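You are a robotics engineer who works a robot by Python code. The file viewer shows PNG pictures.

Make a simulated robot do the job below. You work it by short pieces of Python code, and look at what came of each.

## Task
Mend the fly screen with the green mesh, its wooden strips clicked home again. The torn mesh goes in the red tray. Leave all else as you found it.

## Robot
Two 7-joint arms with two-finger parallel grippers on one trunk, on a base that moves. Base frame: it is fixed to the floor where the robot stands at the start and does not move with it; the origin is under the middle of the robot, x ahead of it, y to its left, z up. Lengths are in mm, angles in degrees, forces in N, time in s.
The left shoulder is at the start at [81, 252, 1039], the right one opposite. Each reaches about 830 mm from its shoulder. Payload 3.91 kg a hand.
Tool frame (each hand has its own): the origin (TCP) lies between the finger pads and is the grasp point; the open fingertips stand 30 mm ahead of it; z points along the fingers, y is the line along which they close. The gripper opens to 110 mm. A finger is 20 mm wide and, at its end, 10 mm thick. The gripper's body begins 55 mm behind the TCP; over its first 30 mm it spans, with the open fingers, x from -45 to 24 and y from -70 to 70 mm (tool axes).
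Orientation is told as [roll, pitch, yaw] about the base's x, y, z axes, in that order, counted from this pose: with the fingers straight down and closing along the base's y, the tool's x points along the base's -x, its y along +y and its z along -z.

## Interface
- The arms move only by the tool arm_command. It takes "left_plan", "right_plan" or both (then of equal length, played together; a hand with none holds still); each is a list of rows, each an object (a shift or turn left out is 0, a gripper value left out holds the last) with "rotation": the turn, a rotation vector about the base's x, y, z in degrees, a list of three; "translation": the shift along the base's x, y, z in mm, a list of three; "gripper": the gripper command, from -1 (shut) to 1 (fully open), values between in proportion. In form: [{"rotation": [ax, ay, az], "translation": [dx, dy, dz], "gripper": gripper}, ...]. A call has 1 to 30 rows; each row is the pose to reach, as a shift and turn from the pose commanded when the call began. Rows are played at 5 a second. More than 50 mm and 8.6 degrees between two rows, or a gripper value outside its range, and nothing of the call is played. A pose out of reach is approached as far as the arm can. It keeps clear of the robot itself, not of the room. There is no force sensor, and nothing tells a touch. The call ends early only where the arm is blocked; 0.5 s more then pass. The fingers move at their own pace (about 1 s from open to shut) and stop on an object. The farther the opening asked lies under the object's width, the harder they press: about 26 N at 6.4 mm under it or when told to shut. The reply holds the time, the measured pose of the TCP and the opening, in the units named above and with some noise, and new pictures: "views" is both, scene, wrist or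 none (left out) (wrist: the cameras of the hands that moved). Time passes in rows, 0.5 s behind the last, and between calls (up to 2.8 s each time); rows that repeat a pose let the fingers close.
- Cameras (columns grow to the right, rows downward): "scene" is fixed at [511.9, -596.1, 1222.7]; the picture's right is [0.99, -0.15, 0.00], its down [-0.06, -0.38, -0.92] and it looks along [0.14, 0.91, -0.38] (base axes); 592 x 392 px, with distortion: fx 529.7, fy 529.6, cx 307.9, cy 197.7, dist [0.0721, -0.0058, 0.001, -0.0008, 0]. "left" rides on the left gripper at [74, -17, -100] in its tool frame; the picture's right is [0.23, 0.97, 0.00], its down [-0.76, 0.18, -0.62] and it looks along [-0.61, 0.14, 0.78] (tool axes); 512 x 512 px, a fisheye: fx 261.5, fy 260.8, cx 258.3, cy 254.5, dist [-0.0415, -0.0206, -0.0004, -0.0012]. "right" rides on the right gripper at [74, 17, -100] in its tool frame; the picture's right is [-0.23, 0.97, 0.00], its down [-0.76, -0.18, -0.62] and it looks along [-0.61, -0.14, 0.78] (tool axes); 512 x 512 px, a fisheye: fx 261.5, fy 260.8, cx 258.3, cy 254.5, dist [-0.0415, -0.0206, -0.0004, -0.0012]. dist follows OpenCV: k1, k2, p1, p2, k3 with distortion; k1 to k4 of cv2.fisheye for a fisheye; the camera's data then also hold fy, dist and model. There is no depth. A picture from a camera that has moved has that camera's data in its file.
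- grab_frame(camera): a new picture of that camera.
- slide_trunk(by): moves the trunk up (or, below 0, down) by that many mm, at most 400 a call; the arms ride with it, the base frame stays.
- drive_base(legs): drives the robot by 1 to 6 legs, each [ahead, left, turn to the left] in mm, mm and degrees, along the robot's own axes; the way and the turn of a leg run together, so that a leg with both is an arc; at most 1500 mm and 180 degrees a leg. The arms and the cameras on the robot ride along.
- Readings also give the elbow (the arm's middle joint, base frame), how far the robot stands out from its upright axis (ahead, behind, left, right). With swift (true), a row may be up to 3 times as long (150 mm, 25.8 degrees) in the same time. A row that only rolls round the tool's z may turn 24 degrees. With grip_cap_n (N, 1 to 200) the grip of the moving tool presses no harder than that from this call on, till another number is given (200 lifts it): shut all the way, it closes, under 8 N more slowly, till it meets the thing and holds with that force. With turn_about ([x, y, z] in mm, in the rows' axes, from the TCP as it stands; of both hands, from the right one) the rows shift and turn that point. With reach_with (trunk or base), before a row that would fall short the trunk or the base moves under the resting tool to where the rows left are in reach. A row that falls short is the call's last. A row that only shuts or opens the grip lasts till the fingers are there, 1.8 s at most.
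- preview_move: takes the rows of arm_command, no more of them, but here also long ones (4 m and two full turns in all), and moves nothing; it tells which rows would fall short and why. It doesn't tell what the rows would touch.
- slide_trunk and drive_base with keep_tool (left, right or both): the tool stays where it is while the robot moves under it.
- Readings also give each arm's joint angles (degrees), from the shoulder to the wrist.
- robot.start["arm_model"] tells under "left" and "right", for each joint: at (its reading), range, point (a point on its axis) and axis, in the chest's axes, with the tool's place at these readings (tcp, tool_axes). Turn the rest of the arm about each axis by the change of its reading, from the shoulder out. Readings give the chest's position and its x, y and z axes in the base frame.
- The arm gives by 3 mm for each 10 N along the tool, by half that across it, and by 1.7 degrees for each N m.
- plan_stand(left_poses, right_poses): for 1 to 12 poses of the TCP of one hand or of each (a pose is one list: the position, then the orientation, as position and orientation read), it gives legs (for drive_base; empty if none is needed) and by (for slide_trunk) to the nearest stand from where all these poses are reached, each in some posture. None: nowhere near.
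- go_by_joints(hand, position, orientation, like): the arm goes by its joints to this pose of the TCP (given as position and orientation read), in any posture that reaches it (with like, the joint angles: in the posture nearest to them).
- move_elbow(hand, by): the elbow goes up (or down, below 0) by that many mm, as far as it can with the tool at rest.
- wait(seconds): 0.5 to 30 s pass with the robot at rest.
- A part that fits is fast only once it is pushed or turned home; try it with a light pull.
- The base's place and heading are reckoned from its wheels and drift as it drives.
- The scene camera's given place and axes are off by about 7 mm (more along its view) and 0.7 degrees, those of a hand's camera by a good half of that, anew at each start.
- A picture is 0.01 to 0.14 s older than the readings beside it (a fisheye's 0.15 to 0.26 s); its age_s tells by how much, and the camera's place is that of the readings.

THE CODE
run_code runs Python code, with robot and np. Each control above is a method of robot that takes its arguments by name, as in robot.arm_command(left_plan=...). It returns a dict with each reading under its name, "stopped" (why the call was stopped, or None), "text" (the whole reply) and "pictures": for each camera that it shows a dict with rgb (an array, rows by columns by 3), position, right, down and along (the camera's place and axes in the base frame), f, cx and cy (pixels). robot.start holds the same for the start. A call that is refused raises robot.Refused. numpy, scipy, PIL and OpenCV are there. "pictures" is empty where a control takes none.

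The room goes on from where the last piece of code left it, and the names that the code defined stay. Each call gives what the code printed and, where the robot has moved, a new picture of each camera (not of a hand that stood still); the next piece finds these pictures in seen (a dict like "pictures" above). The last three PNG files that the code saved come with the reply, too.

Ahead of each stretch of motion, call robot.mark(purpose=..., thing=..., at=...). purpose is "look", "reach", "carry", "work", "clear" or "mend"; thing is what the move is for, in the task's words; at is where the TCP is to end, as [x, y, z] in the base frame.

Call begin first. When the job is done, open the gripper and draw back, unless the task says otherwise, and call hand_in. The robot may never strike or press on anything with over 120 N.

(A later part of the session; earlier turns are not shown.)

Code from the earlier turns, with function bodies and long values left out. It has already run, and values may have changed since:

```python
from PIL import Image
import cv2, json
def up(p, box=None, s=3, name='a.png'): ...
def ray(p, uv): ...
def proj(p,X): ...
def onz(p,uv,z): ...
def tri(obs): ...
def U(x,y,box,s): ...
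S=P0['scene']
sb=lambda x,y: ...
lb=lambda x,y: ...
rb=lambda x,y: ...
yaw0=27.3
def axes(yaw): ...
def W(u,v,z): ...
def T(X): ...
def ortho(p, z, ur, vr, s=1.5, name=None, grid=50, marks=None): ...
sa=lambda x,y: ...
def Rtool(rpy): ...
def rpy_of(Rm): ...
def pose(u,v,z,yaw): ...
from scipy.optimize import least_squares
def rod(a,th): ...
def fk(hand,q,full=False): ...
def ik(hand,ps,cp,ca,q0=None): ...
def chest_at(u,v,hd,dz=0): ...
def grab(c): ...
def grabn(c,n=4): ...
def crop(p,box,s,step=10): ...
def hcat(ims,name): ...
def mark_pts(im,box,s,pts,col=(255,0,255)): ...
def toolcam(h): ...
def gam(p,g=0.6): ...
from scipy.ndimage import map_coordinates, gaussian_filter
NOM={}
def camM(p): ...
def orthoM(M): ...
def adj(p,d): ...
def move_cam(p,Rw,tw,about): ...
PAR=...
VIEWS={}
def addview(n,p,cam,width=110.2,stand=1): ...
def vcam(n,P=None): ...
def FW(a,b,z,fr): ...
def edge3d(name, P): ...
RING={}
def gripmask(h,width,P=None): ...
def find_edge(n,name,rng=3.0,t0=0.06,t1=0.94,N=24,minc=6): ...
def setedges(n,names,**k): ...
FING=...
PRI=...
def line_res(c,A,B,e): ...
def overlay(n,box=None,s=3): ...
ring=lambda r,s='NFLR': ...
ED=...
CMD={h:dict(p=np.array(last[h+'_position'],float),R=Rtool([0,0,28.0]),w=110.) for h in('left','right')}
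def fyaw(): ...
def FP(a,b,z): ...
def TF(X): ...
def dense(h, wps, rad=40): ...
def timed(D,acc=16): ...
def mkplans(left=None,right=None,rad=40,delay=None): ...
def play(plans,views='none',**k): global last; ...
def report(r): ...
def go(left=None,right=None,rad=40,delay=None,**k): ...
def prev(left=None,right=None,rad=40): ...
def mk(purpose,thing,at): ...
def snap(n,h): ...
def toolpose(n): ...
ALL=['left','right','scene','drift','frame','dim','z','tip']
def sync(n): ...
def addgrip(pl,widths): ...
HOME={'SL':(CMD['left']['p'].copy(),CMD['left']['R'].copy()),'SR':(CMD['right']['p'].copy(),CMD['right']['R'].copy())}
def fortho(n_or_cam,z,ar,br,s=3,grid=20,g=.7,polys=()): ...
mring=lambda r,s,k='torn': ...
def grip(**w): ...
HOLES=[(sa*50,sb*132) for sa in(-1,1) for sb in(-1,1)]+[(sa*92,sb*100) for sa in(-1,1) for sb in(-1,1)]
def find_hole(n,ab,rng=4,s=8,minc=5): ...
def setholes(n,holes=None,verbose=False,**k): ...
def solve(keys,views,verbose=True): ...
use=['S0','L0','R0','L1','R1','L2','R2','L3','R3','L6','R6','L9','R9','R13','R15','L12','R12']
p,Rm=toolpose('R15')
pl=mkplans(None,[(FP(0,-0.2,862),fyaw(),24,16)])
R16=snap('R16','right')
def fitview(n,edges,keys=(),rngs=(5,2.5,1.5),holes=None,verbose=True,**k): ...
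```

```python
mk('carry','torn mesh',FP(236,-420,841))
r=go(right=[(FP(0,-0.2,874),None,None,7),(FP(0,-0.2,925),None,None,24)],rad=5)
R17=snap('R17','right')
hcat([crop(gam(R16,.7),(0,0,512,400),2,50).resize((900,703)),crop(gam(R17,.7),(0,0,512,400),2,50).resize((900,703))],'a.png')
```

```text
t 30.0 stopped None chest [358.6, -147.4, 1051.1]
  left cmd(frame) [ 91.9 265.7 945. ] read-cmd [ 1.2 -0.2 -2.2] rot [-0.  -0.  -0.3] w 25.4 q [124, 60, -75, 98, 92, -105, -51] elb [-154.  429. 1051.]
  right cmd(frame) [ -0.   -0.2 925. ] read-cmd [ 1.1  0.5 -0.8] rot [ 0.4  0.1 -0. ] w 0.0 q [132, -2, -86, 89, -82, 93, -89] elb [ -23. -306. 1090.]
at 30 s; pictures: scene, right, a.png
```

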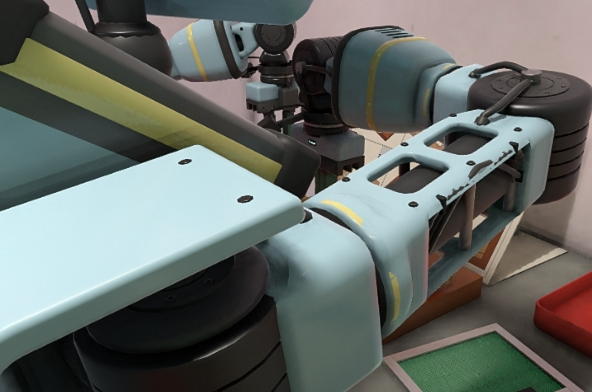

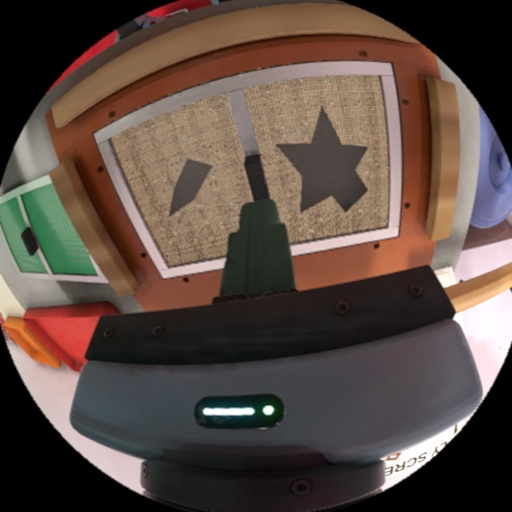

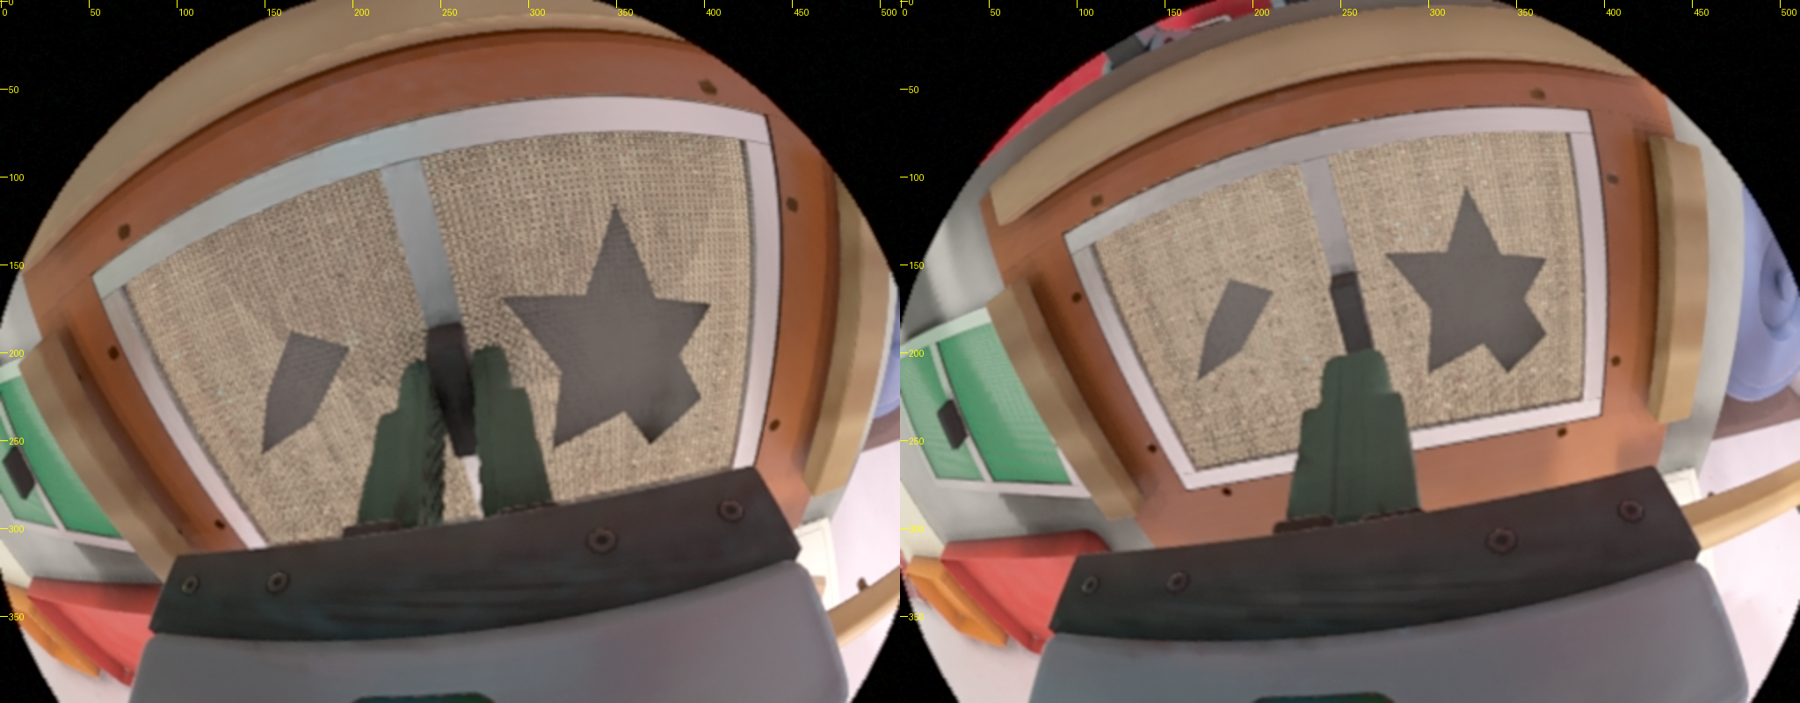

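```python
VIEWS['R17']['width']=0
PAR['t2']=PAR['torn'].copy()
fitview('R17',mring('mi','LRN','t2')+mring('mo','NFLR','t2'),keys=['t2'],holes=[]); print(PAR['torn'],PAR['frame'])
R17b=grabn('right',8); VIEWS['R17']['p']['rgb']=R17b['rgb']
fortho('R17',829,(-170,170),(-220,220),3).save('a.png')
crop(gam(R17b,.7),(420,230,512,360),9,20).save('b.png')
L17=snap('L17','left'); fortho('L17',829,(-170,170),(60,300),3,g=.55).save('c.png')
```

```text
R17 miL-0.0/0.1 miR-0.0/0.1 miN-0.1/0.5 moN+0.1/0.1 moF-0.0/0.1 moL-0.1/0.1 moR+0.3/0.1 h(-50, -132)[ 0.1 -0.1] h(-50, 132)[ 0.1 -0.3] h(50, -132)[0.2 0.1] h(50, 132)[-0.1  0.2] h(-92, -100)[-0.1 -0.4] h(-92, 100)[-0.2 -0.1] h(92, -100)[0.1 0.1] h(92, 100)[0.1 0.2]
t2 [ 137.71 -172.39    0.76] +- [0.14 0.14 0.08]
R17 tool in frame [ -0.41   1.09 922.3 ] [ 0.38 -0.24 -0.11] noise [-1.99 -0.22 -3.59  0.1   0.02  0.04]
[ 137.41 -172.14    0.64] [ 137.51 -171.93    0.62]
at 30 s; pictures: a.png, b.png, c.png
```

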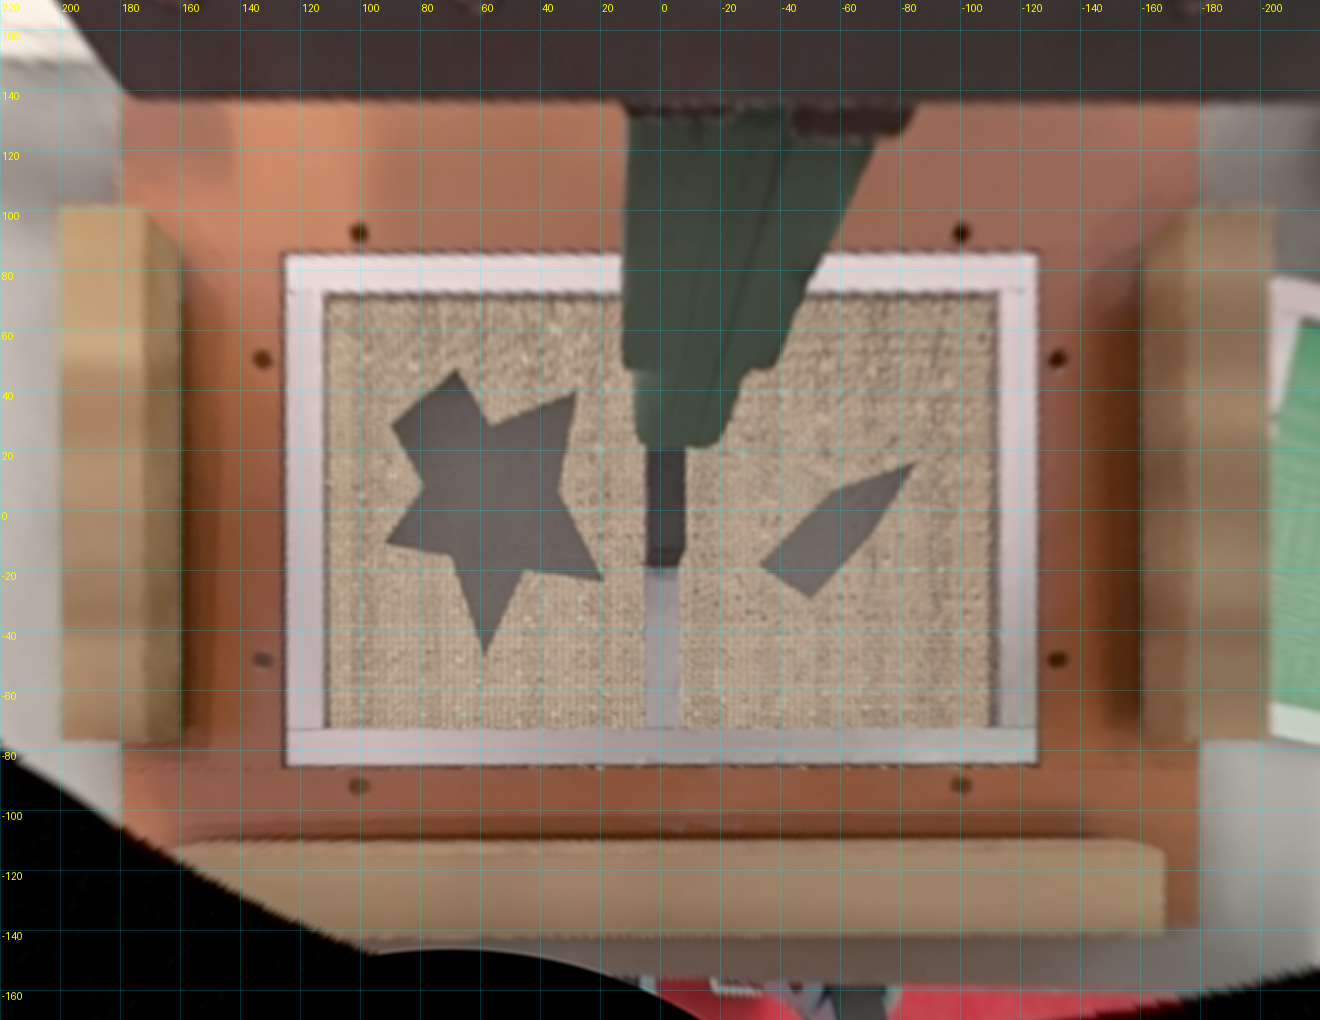

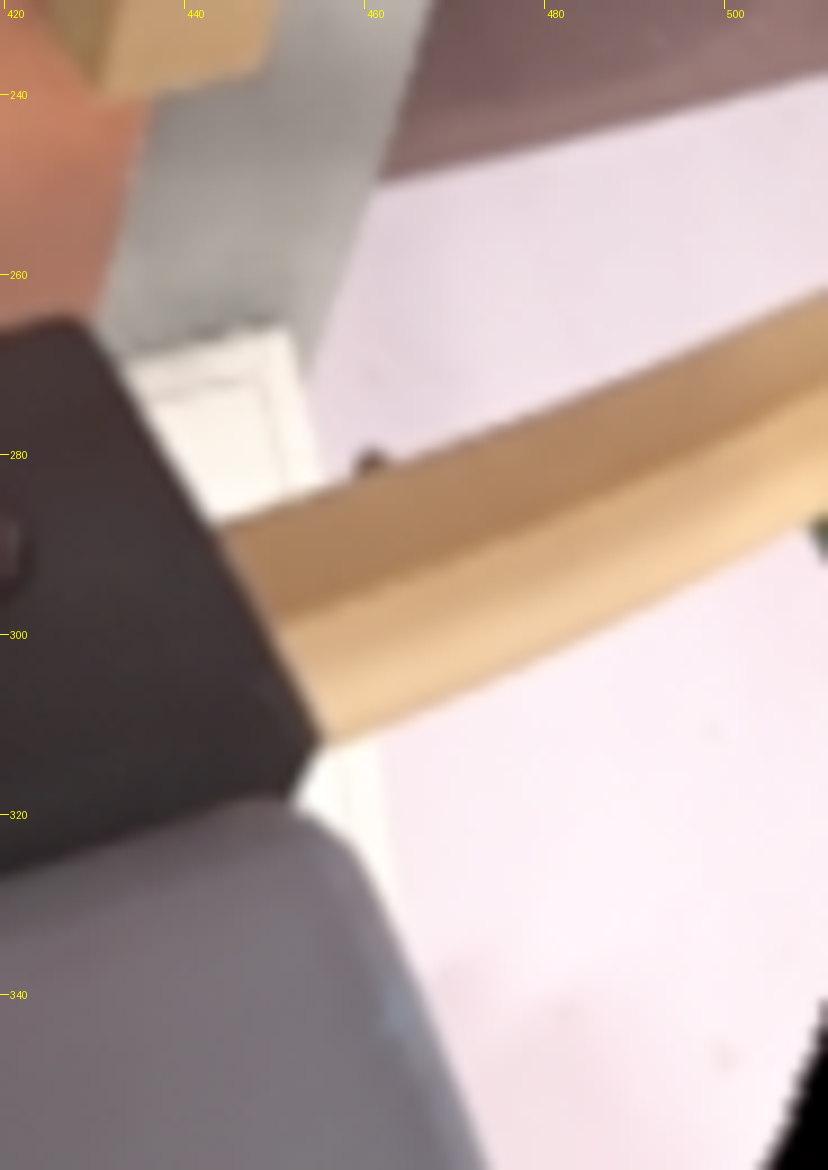

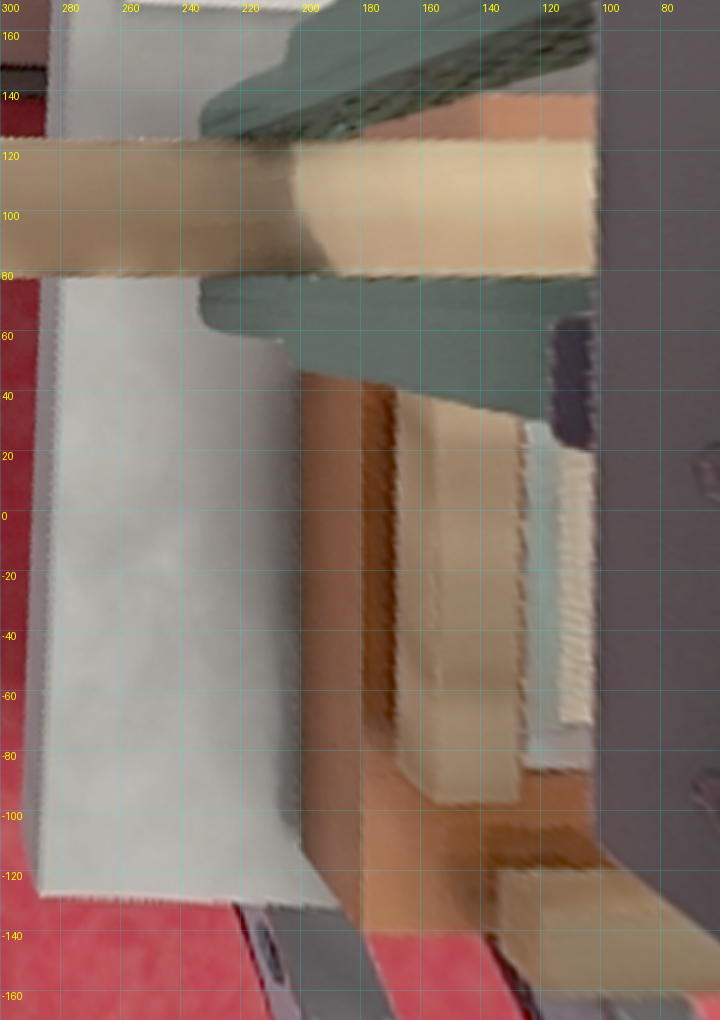

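```python
def timed(D,acc=16):
    dl=np.linalg.norm(np.diff(D[:,:3],axis=0),axis=1); da=np.linalg.norm(np.diff(D[:,3:6],axis=0),axis=1); dw=abs(np.diff(D[:,6]))
    ds=np.maximum.reduce([dl,da*42/7.6,dw*42/24.])+1e-9; v=D[:,7].copy(); v[0]=min(v[0],4); v[-1]=min(v[-1],.5)
    for i in range(1,len(v)): v[i]=min(v[i],np.sqrt(v[i-1]**2+2*acc*ds[i-1]))
    d=0
    for i in range(len(v)-2,-1,-1):
        d+=ds[i]; v[i]=min(v[i],np.sqrt(v[i+1]**2+2*(3 if d<4 else acc)*ds[i]))
    return np.r_[0,np.cumsum(ds/((v[1:]+v[:-1])/2))]
sync('R17'); CMD['right']['p'][2]=924.3
mk('mend','torn mesh',FP(0,0,859))
pl=mkplans(None,[(FP(0,-0.3,900),fyaw(),28,24),(FP(0,-0.3,859),None,26,18)],rad=5)
print([np.round(x['translation'][2],1) for x in pl['right_plan']])
r=play(addgrip(pl,{'right':0}))
R18=snap('R18','right'); fitview('R18',mring('mi','LRN')+mring('mo','NLR'),holes=[])
```

```text
[np.float64(-4.9), np.float64(-15.0), np.float64(-28.3), np.float64(-44.3), np.float64(-58.7), np.float64(-63.6), np.float64(-65.3)]
t 32.1 stopped None chest [358.5, -147.2, 1051.1]
  left cmd(frame) [ 91.9 265.7 945. ] read-cmd [ 1.1 -0.  -2.3] rot [-0.  -0.  -0.3] w 25.4 q [124, 60, -75, 98, 92, -105, -51] elb [-154.  429. 1051.]
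  right cmd(frame) [ -0.   -0.3 859. ] read-cmd [ 0.8 -0.  -0.1] rot [-0.3  0.1 -0. ] w 11.2 q [126, -2, -91, 90, -87, 89, -88] elb [ -21. -308. 1053.]
R18 miL+0.3/0.1 miR+0.3/0.6 miN+0.0/0.2 moN+0.5/0.2 moL-0.1/0.1 moR+0.6/0.0 h(-50, -132)[-0.3  0.1] h(-50, 132)[-0.4  0.3] h(50, -132)[0.1 0.4] h(50, 132)[-0.6  0.5] h(-92, -100)[-0.2  0.2]
R18 tool in frame [  0.01  -0.24 860.27] [-0.11  0.27 -0.19] noise [-2.27 -0.32 -0.03  0.05  0.14 -0.03]
at 32 s; pictures: scene, right
```

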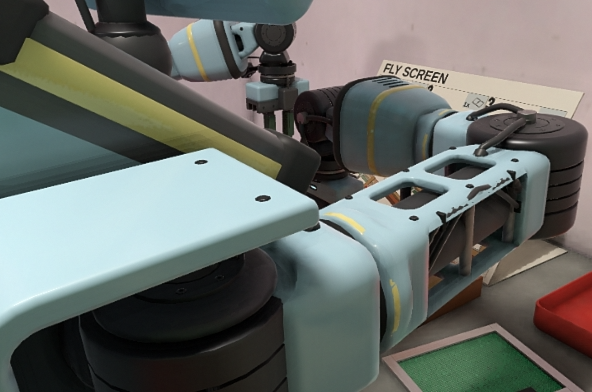

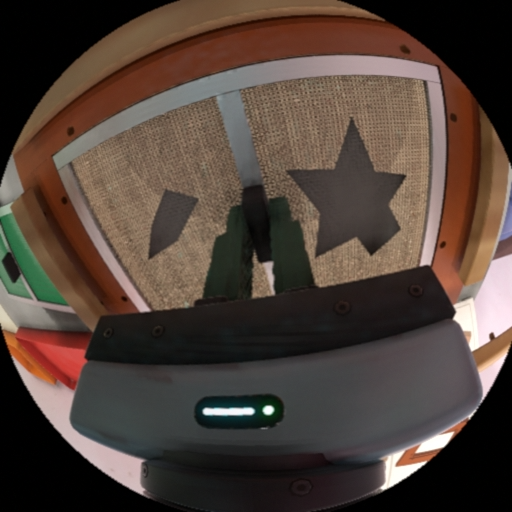

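```python
mk('work','torn mesh',FP(0,0,869))
r=go(right=[(FP(0,-0.3,869),None,None,2.5)])
R19=snap('R19','right'); fitview('R19',[],holes=[])
hcat([crop(gam(R18,.7),(0,0,512,400),2,50).resize((900,703)),crop(gam(R19,.7),(0,0,512,400),2,50).resize((900,703))],'a.png')
Image.fromarray(np.clip(abs(R18['rgb'].astype(int)-R19['rgb'])*3,0,255).astype(np.uint8)).resize((1024,1024)).save('b.png')
```

```text
t 33.5 stopped None chest [358.6, -147.4, 1051.1]
  left cmd(frame) [ 91.9 265.7 945. ] read-cmd [ 0.2 -1.4 -2.3] rot [-0.  -0.  -0.3] w 25.4 q [124, 60, -75, 98, 92, -105, -51] elb [-160.  427. 1050.]
  right cmd(frame) [ -0.   -0.3 869. ] read-cmd [ 2.4  0.5 -0.1] rot [-0.3  0.1 -0. ] w 11.2 q [127, -2, -91, 90, -86, 90, -88] elb [ -20. -308. 1062.]
R19 h(-50, -132)[-1.  -2.5] h(-50, 132)[0.2 1.9] h(50, -132)[ 0.3 -0.6] h(50, 132)[0.1 0.3] h(-92, -100)[0.1 0.1] h(-92, 100)[-0.7 -2.8]
R19 tool in frame [ -0.22  -2.27 868.26] [ 0.03  0.24 -0.33] noise [-0.7  -1.24 -0.73  0.25  0.14 -0.15]
at 34 s; pictures: scene, right, a.png, b.png
```

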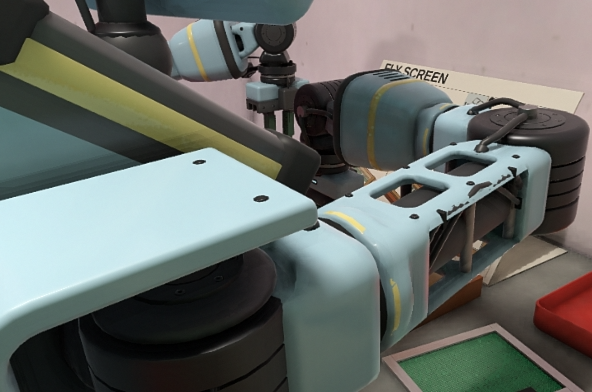

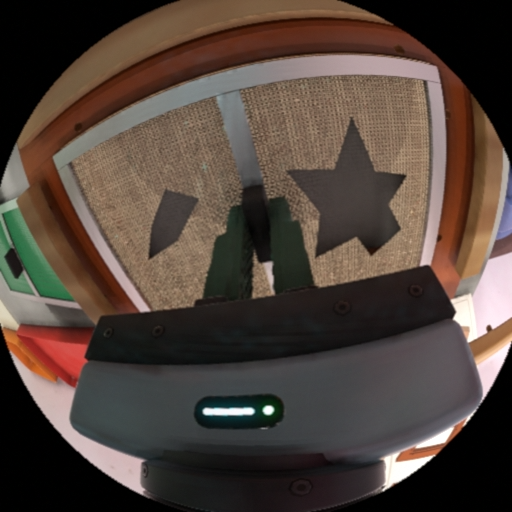

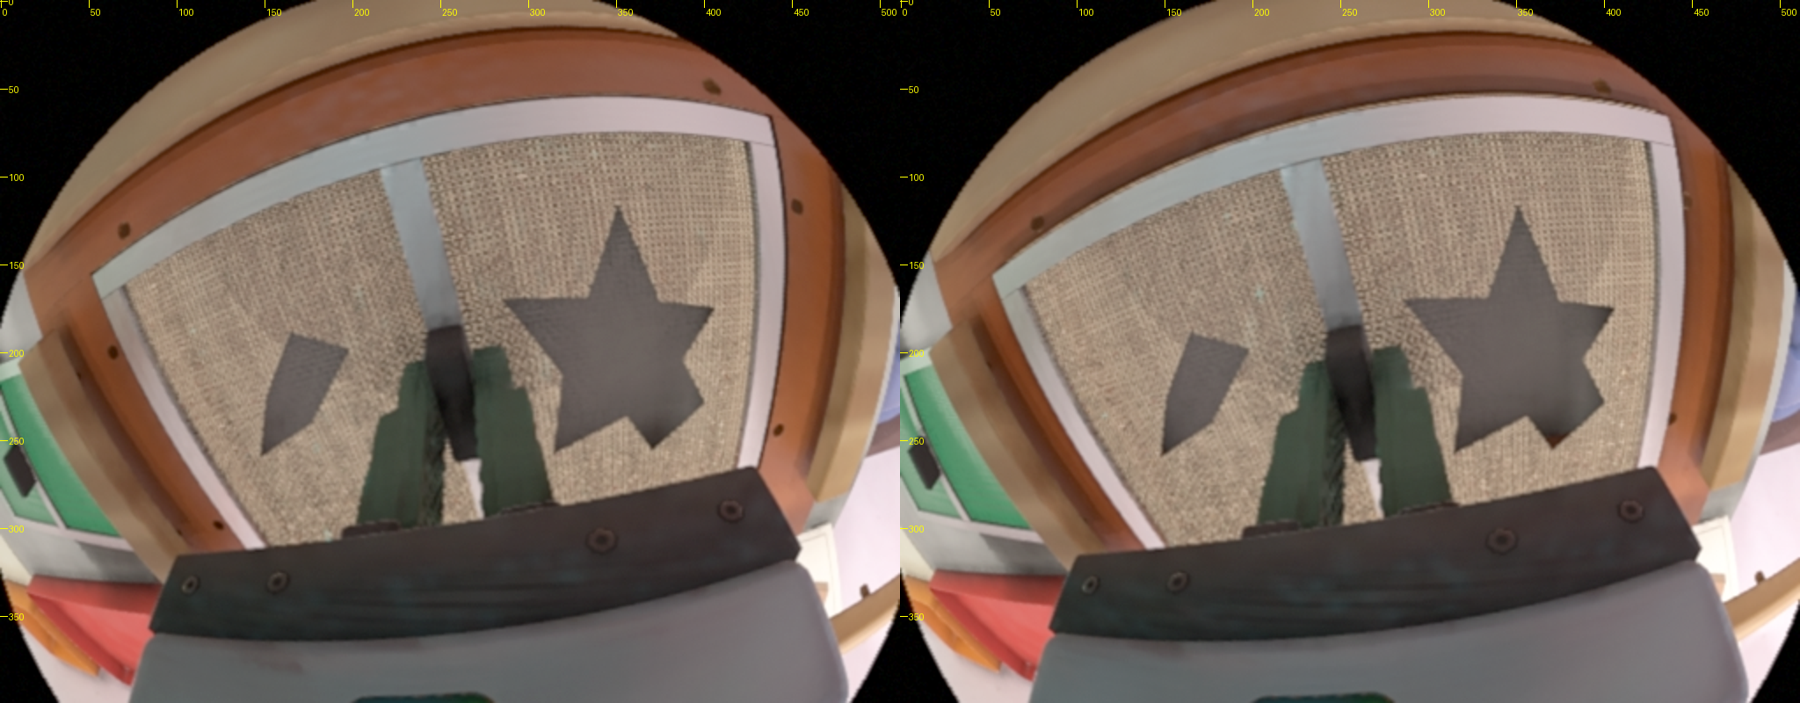

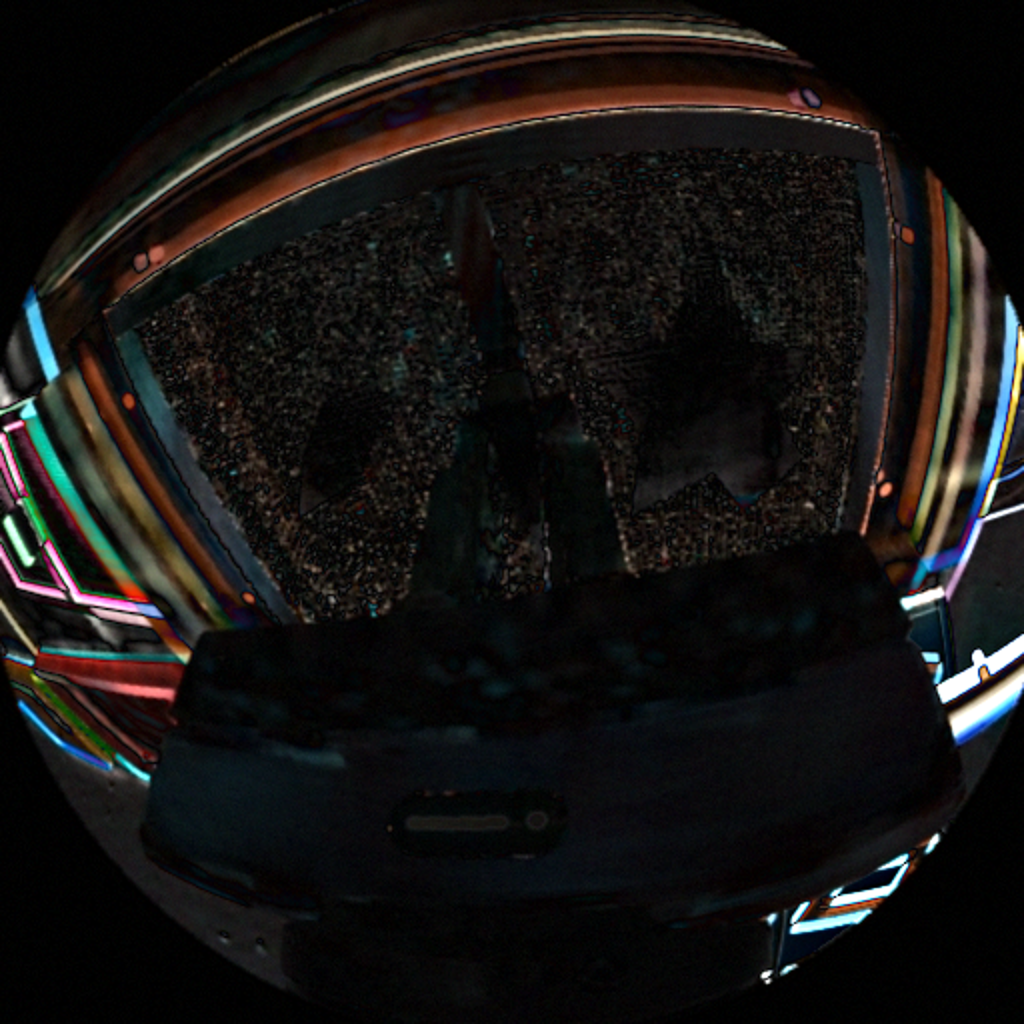

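```python
mk('carry','torn mesh',FP(236,-420,841))
r=go(right=[(FP(0,-0.3,878),None,None,5),(FP(0,-0.3,925),None,None,22),(FP(80,-320,925),None,None,42),(FP(232,-420,915),None,None,40),(FP(236,-420,890),None,None,20)],rad=22)
R20=snap('R20','right')
fortho('R20',834,(60,400),(-640,-200),3).save('a.png')
```

```text
t 37.6 stopped None chest [358.8, -148.0, 1052.0]
  left cmd(frame) [ 91.9 265.7 945. ] read-cmd [ 0.2 -1.4 -2.3] rot [-0.  -0.  -0.3] w 25.4 q [124, 60, -75, 98, 93, -105, -51] elb [-156.  429. 1051.]
  right cmd(frame) [ 236. -420.  890.] read-cmd [ 2.1 -1.5  0.4] rot [-0.4  0.  -0. ] w 11.2 q [126, 34, -88, 56, -90, 95, -158] elb [ -58. -509. 1056.]
at 38 s; pictures: scene, right, a.png
```

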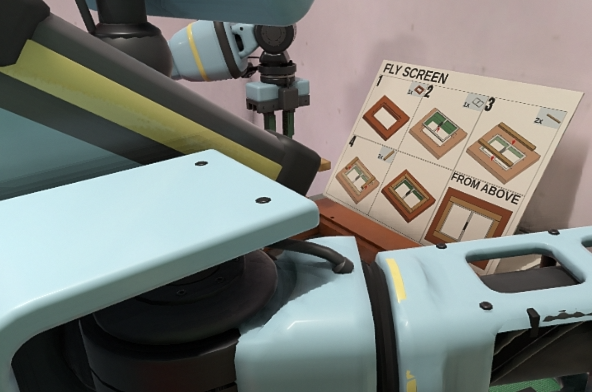

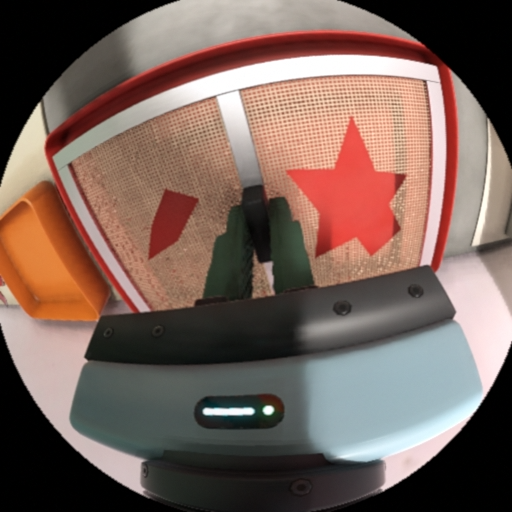

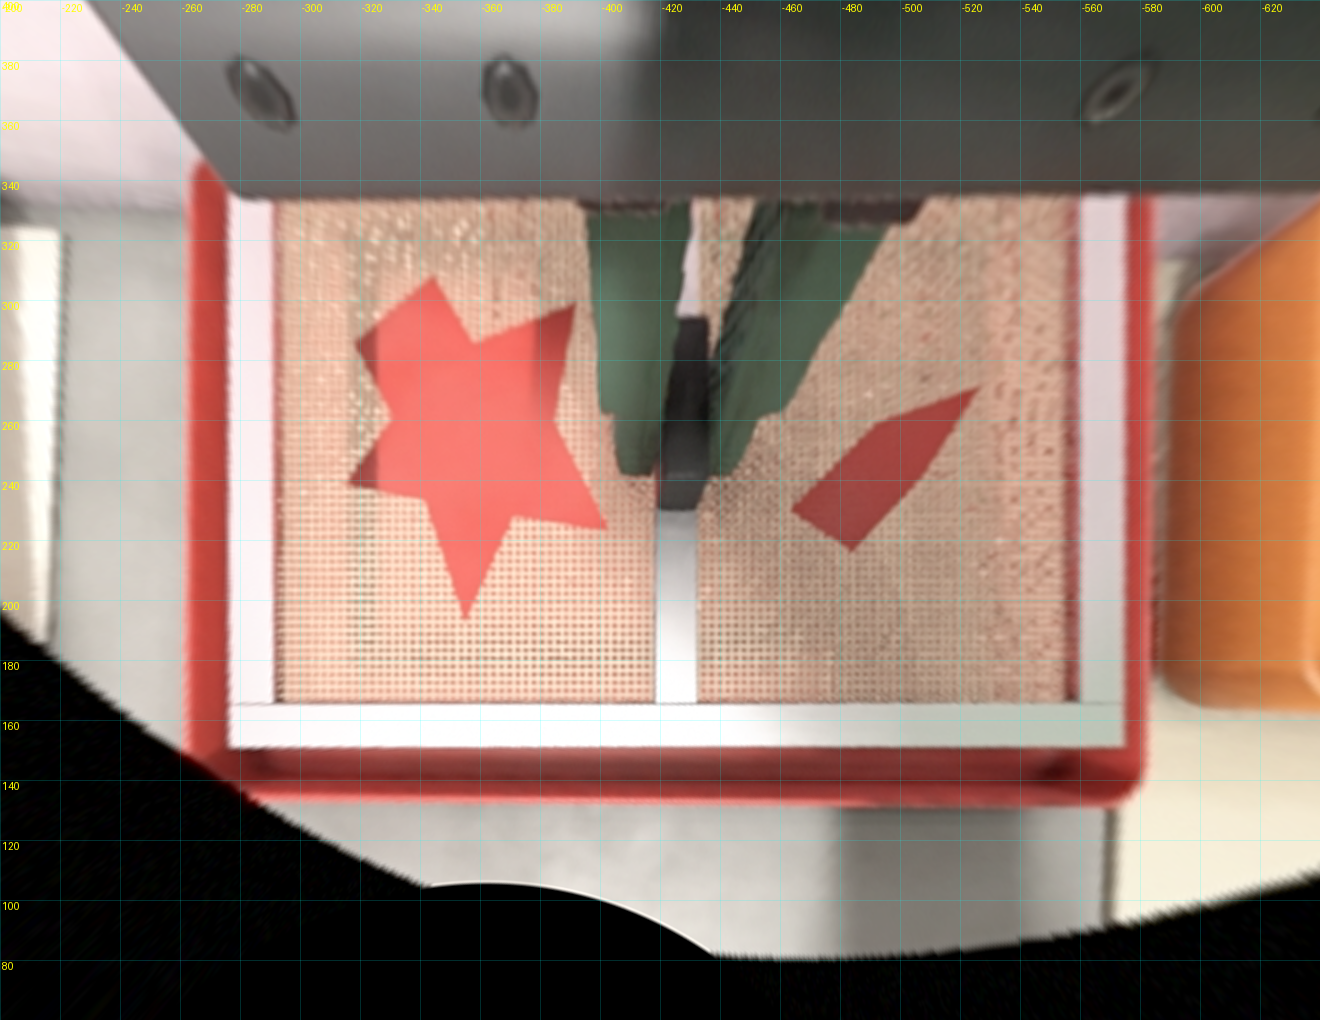

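```python
PAR['green']=np.array([131,-506.,-11.]); PAR['gz']=np.array([804.5])
RING['go']=lambda P:(P['mdim'][0],P['mdim'][1],P['gz'][0])
RING['gi']=lambda P:(P['mdim'][0]-P['mdim'][2],P['mdim'][1]-P['mdim'][2],P['gz'][0])
RING['gb']=lambda P:(P['mdim'][0]-P['mdim'][2],P['mdim'][3],P['gz'][0])
def rect(fr,A,B,z=0): return [TF(FW(sa*A,sb*B,z,fr)) for sa,sb in((1,1),(1,-1),(-1,-1),(-1,1))]
for n in('R1','R2','R6','S0'): VIEWS['g'+n]=dict(VIEWS[n],obs=[],pts=[]); PAR['n_g'+n]=PAR['n_'+n].copy()
hcat([fortho('R1',804.5,(-140,140),(-500,-170),2.5,polys=[rect(PAR['green'],85,125)]),fortho('R6',804.5,(-140,140),(-500,-170),2.5,polys=[rect(PAR['green'],85,125)])],'a.png')
gr=lambda r,s:mring(r,s,'green')
GE={'R1':gr('go','R')+gr('gi','LN')+gr('go','F'),'R6':gr('go','FRNL')+gr('gi','LN'),'R2':gr('go','FRNL')+gr('gi','LN'),'S0':gr('go','LF')+gr('gi','LF')}
base={n:list(VIEWS[n]['obs']) for n in GE}
for rg in(6,4,2,1.5):
    for n in GE:
        setedges('g'+n,GE[n],rng=rg); VIEWS[n]['obs']=base[n]+VIEWS['g'+n]['obs']
    solve(['green','gz'],list(GE),rg==1.5)
    for n in GE: PAR['n_g'+n]=PAR['n_'+n].copy()
print(TF(FW(0,0,0,PAR['green'])),PAR['green'][2]-PAR['frame'][2])
hcat([fortho('R1',PAR['gz'][0],(-140,140),(-500,-170),2.5,polys=[rect(PAR['green'],85,125)]),fortho('R6',PAR['gz'][0],(-140,140),(-500,-170),2.5,polys=[rect(PAR['green'],85,125)])],'a.png')
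crop(gam(S,.8),(370,310,592,392),7,20).save('b.png')
```

```text
R1 ftN-0.5/0.2 ftF+0.2/0.6 ftL+0.1/0.1 ftR-0.1/0.2 soN-0.2/0.3 soF-0.1/0.1 soL+0.2/0.2 soR+0.3/0.4 siN+1.3/0.4 siF+0.2/0.0 siL-0.1/0.3 siR-0.2/0.3 goR-0.1/0.1 giL+0.0/0.2 giN-0.0/0.2 goF+0.2/0.2
R6 ftR-0.0/0.1 soN-0.0/0.1 soF-0.1/0.0 siN+0.6/0.2 siF+0.1/0.1 miR-0.1/0.1 miN-0.2/0.3 moR+0.1/0.4 mbL-0.1/0.5 goF-0.0/0.1 goR+0.0/0.0 goN+0.2/0.1 goL+0.0/0.1 giL+0.1/0.2 giN+0.0/0.2 h(-50, -132)[0.1 0.3]
R2 ftR+0.1/0.1 soN-0.1/0.2 soF-0.2/0.0 soR+0.0/0.1 siN+0.2/0.1 siF-0.0/0.0 siL-0.7/0.3 siR-0.0/0.5 miR-0.0/0.3 miN+0.2/0.6 mbL+0.1/0.3 goF+0.0/0.1 goR-0.1/0.1 goN+0.0/0.1 goL-0.0/0.1 giL+0.0/0.1 giN-0.1/0.2
S0 ftN+0.1/0.0 ftF-0.1/0.4 ftR-0.1/0.1 fbN-0.1/0.0 fbR+0.1/0.1 soN+0.1/0.1 soF+0.0/0.1 soL-0.0/0.1 soR-0.1/0.1 siN-0.4/0.1 siF+0.1/0.0 siL+0.1/0.1 siR+0.1/0.2 goL-0.1/0.1 goF+0.1/0.0 giL+0.1/0.1 giF-0.2/0.0
green [ 130.34 -511.68  -11.33] +- [0.18 0.1  0.07]
gz [803.05] +- [0.17]
[ -10.83 -339.65    0.  ] -11.949371668961978
at 38 s; pictures: a.png, b.png
```

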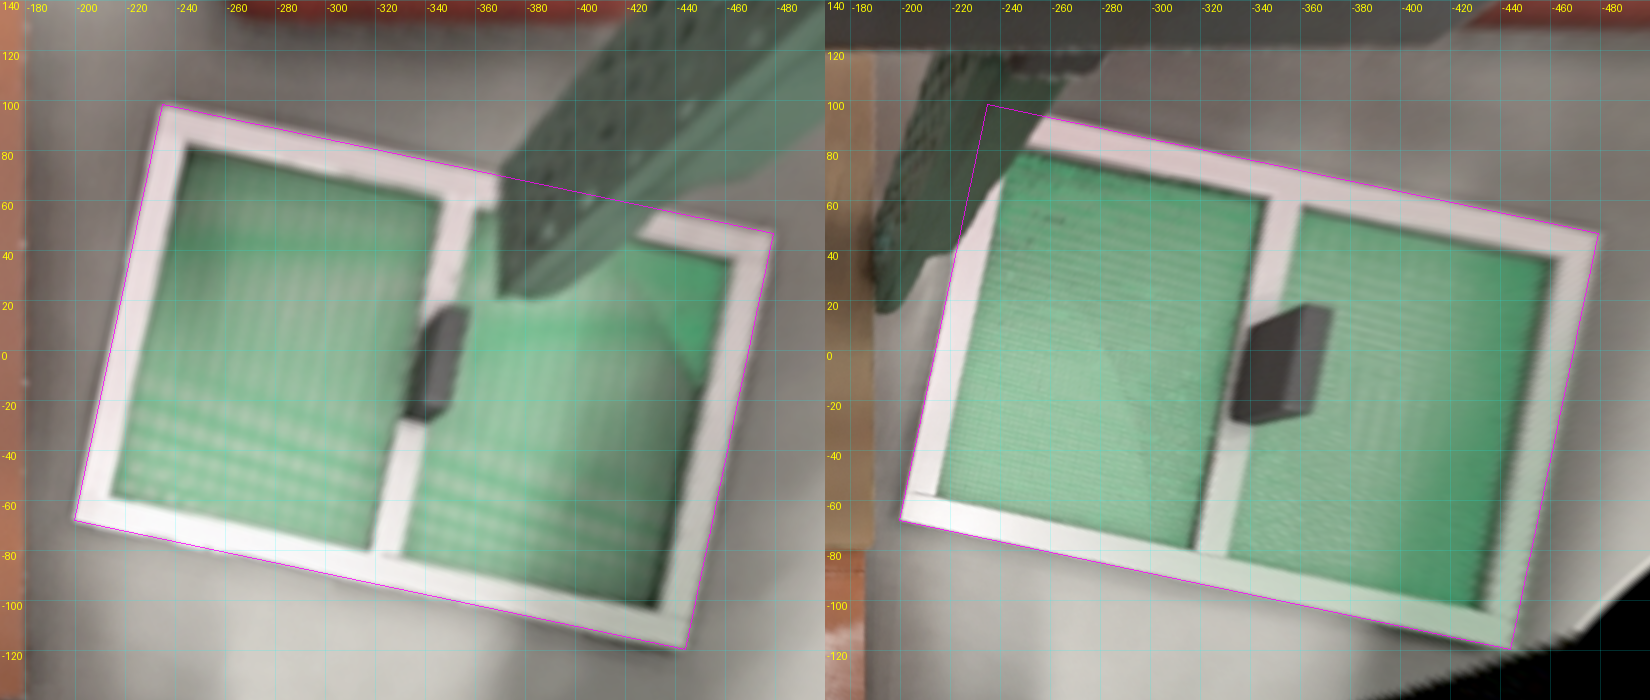

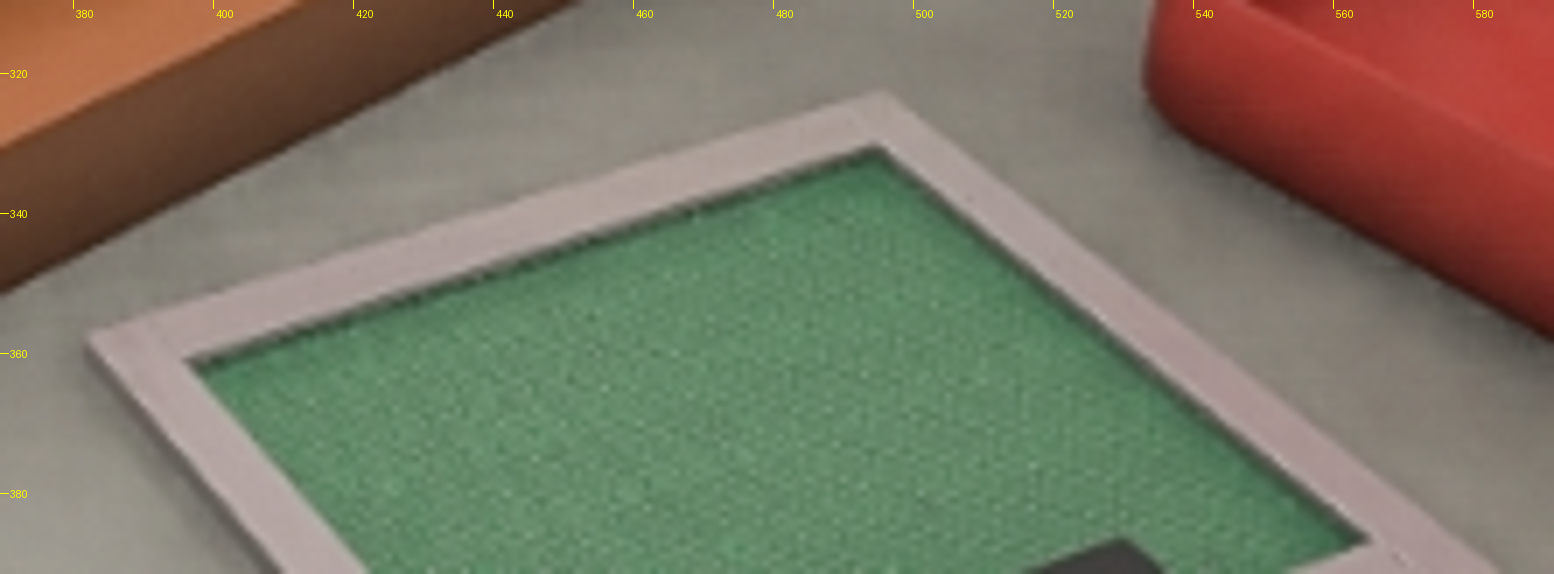

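```python
pl=mkplans(None,[(FP(239,-420.5,837),None,None,18)])
r=play(addgrip(pl,{'right':34}))
R21=snap('R21','right')
fortho('R21',806,(60,400),(-640,-200),3).save('a.png')
```

```text
t 39.1 stopped None chest [358.7, -148.0, 1052.0]
  left cmd(frame) [ 91.9 265.7 945. ] read-cmd [ 0.  -1.3 -2.3] rot [-0.  -0.  -0.3] w 25.4 q [124, 60, -75, 98, 93, -105, -51] elb [-156.  429. 1051.]
  right cmd(frame) [ 239.  -420.5  837. ] read-cmd [ 2.7 -0.3 -0.3] rot [-0.3  0.1 -0. ] w 34.2 q [122, 34, -88, 55, -92, 90, -158] elb [ -55. -507. 1030.]
at 39 s; pictures: scene, right, a.png
```

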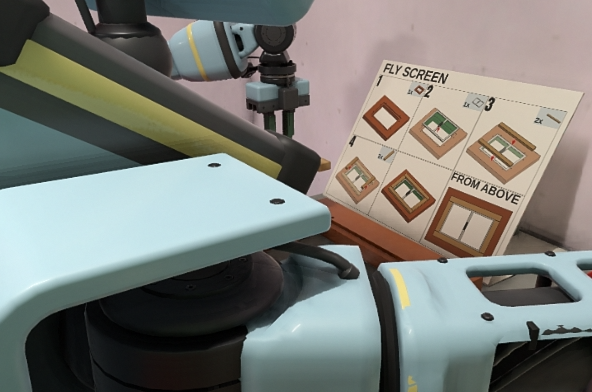

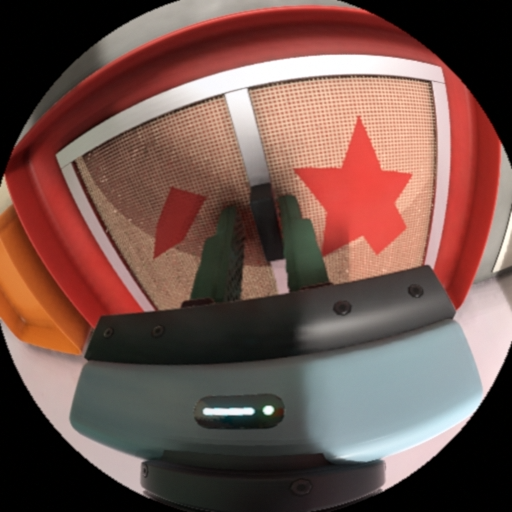

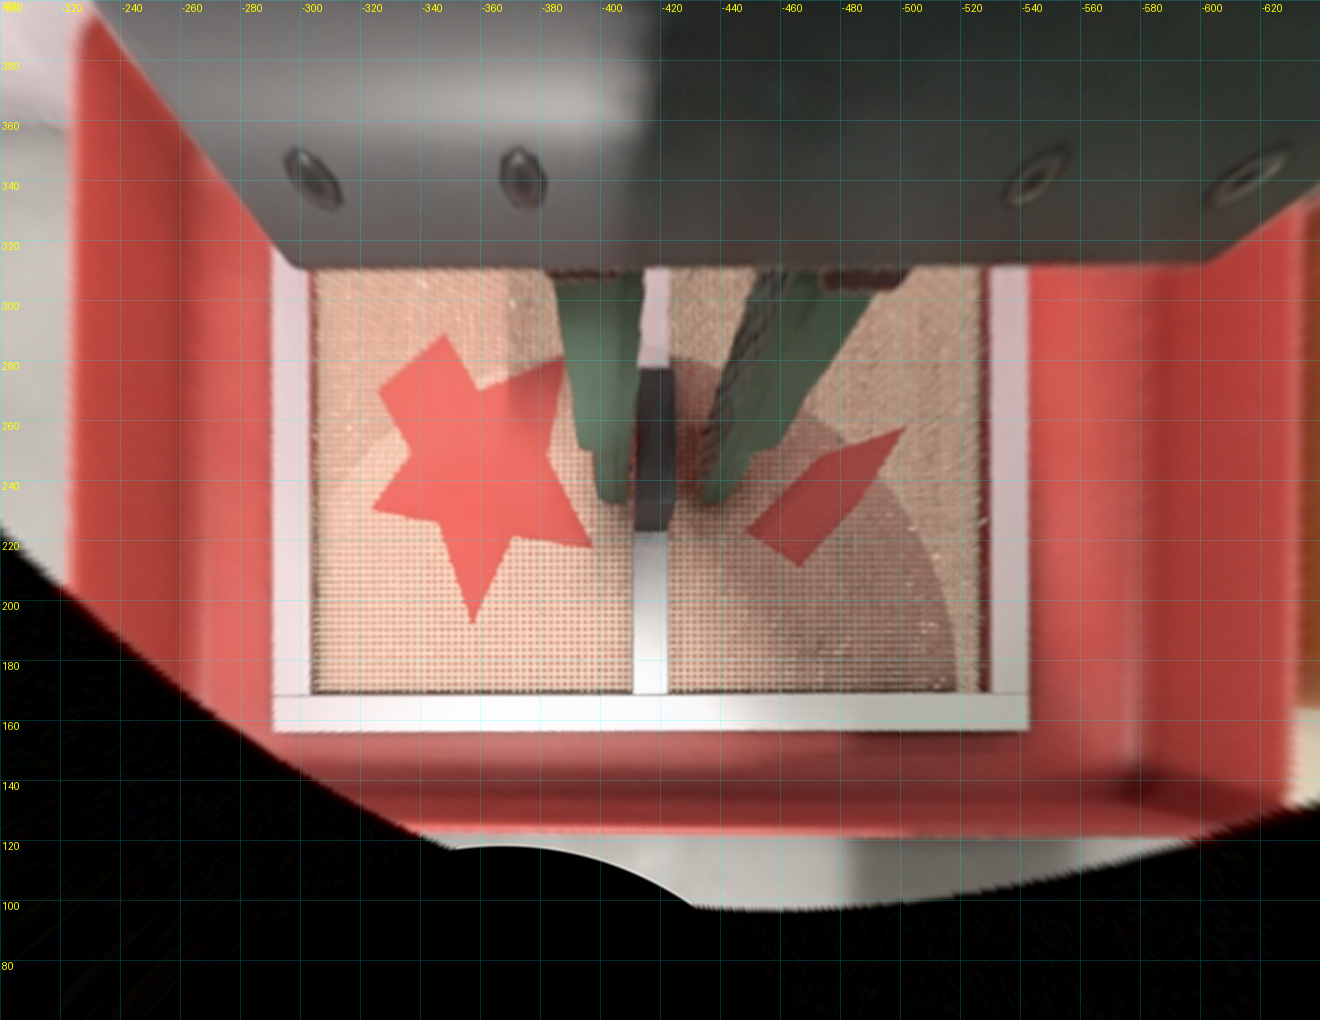

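```python
gc=TF(FW(0,0,0,PAR['green'])); gy=yaw0+PAR['green'][2]
mk('reach','green mesh',FP(gc[0],gc[1],835))
r=go(right=[(FP(239,-420.5,892),None,38,22),(FP(gc[0]+12,gc[1]-4,895),gy+1,34),(FP(gc[0],gc[1],862),gy,32,20)],rad=22)
R22=snap('R22','right')
fitview('R22',gr('go','NFLR')+gr('gi','LRN'))
def rel(n,key):
    p,Rm=toolpose(n); fr=PAR[key]; t=T(p); c,s=np.cos(np.radians(fr[2])),np.sin(np.radians(fr[2])); du,dv=t[0]-fr[0],t[1]-fr[1]
    return np.array([c*du+s*dv,-s*du+c*dv,p[2]]),rpy_of(Rm)-[0,0,yaw0+fr[2]]
print(rel('R22','green'))
overlay('R22',(0,0,512,340),3).save('a.png')
```

```text
t 42.1 stopped None chest [359.2, -147.4, 1049.6]
  left cmd(frame) [ 91.9 265.7 945. ] read-cmd [ 0.1 -1.4 -2.3] rot [-0.  -0.  -0.3] w 25.4 q [126, 60, -76, 98, 93, -105, -51] elb [-156.  429. 1051.]
  right cmd(frame) [ -10.8 -339.6  862. ] read-cmd [ 1.9 -0.8  0.5] rot [-0.2  0.   0.4] w 32.3 q [126, 59, -89, 127, -88, 92, -100] elb [-148. -616. 1044.]
R22 goN+0.1/0.2 goF+0.1/0.1 goL-0.1/0.1 goR+0.1/0.2 giL+0.2/0.1 giR-0.2/0.1 giN-0.2/0.3
R22 tool in frame [  -9.7  -340.72  862.67] [ -0.39   0.12 -11.87] noise [ 0.24 -0.11  0.5  -0.04  0.09  0.  ]
(array([  1.33,  -0.81, 862.67]), array([-0.39,  0.12,  0.08]))
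at 42 s; pictures: scene, right, a.png
```

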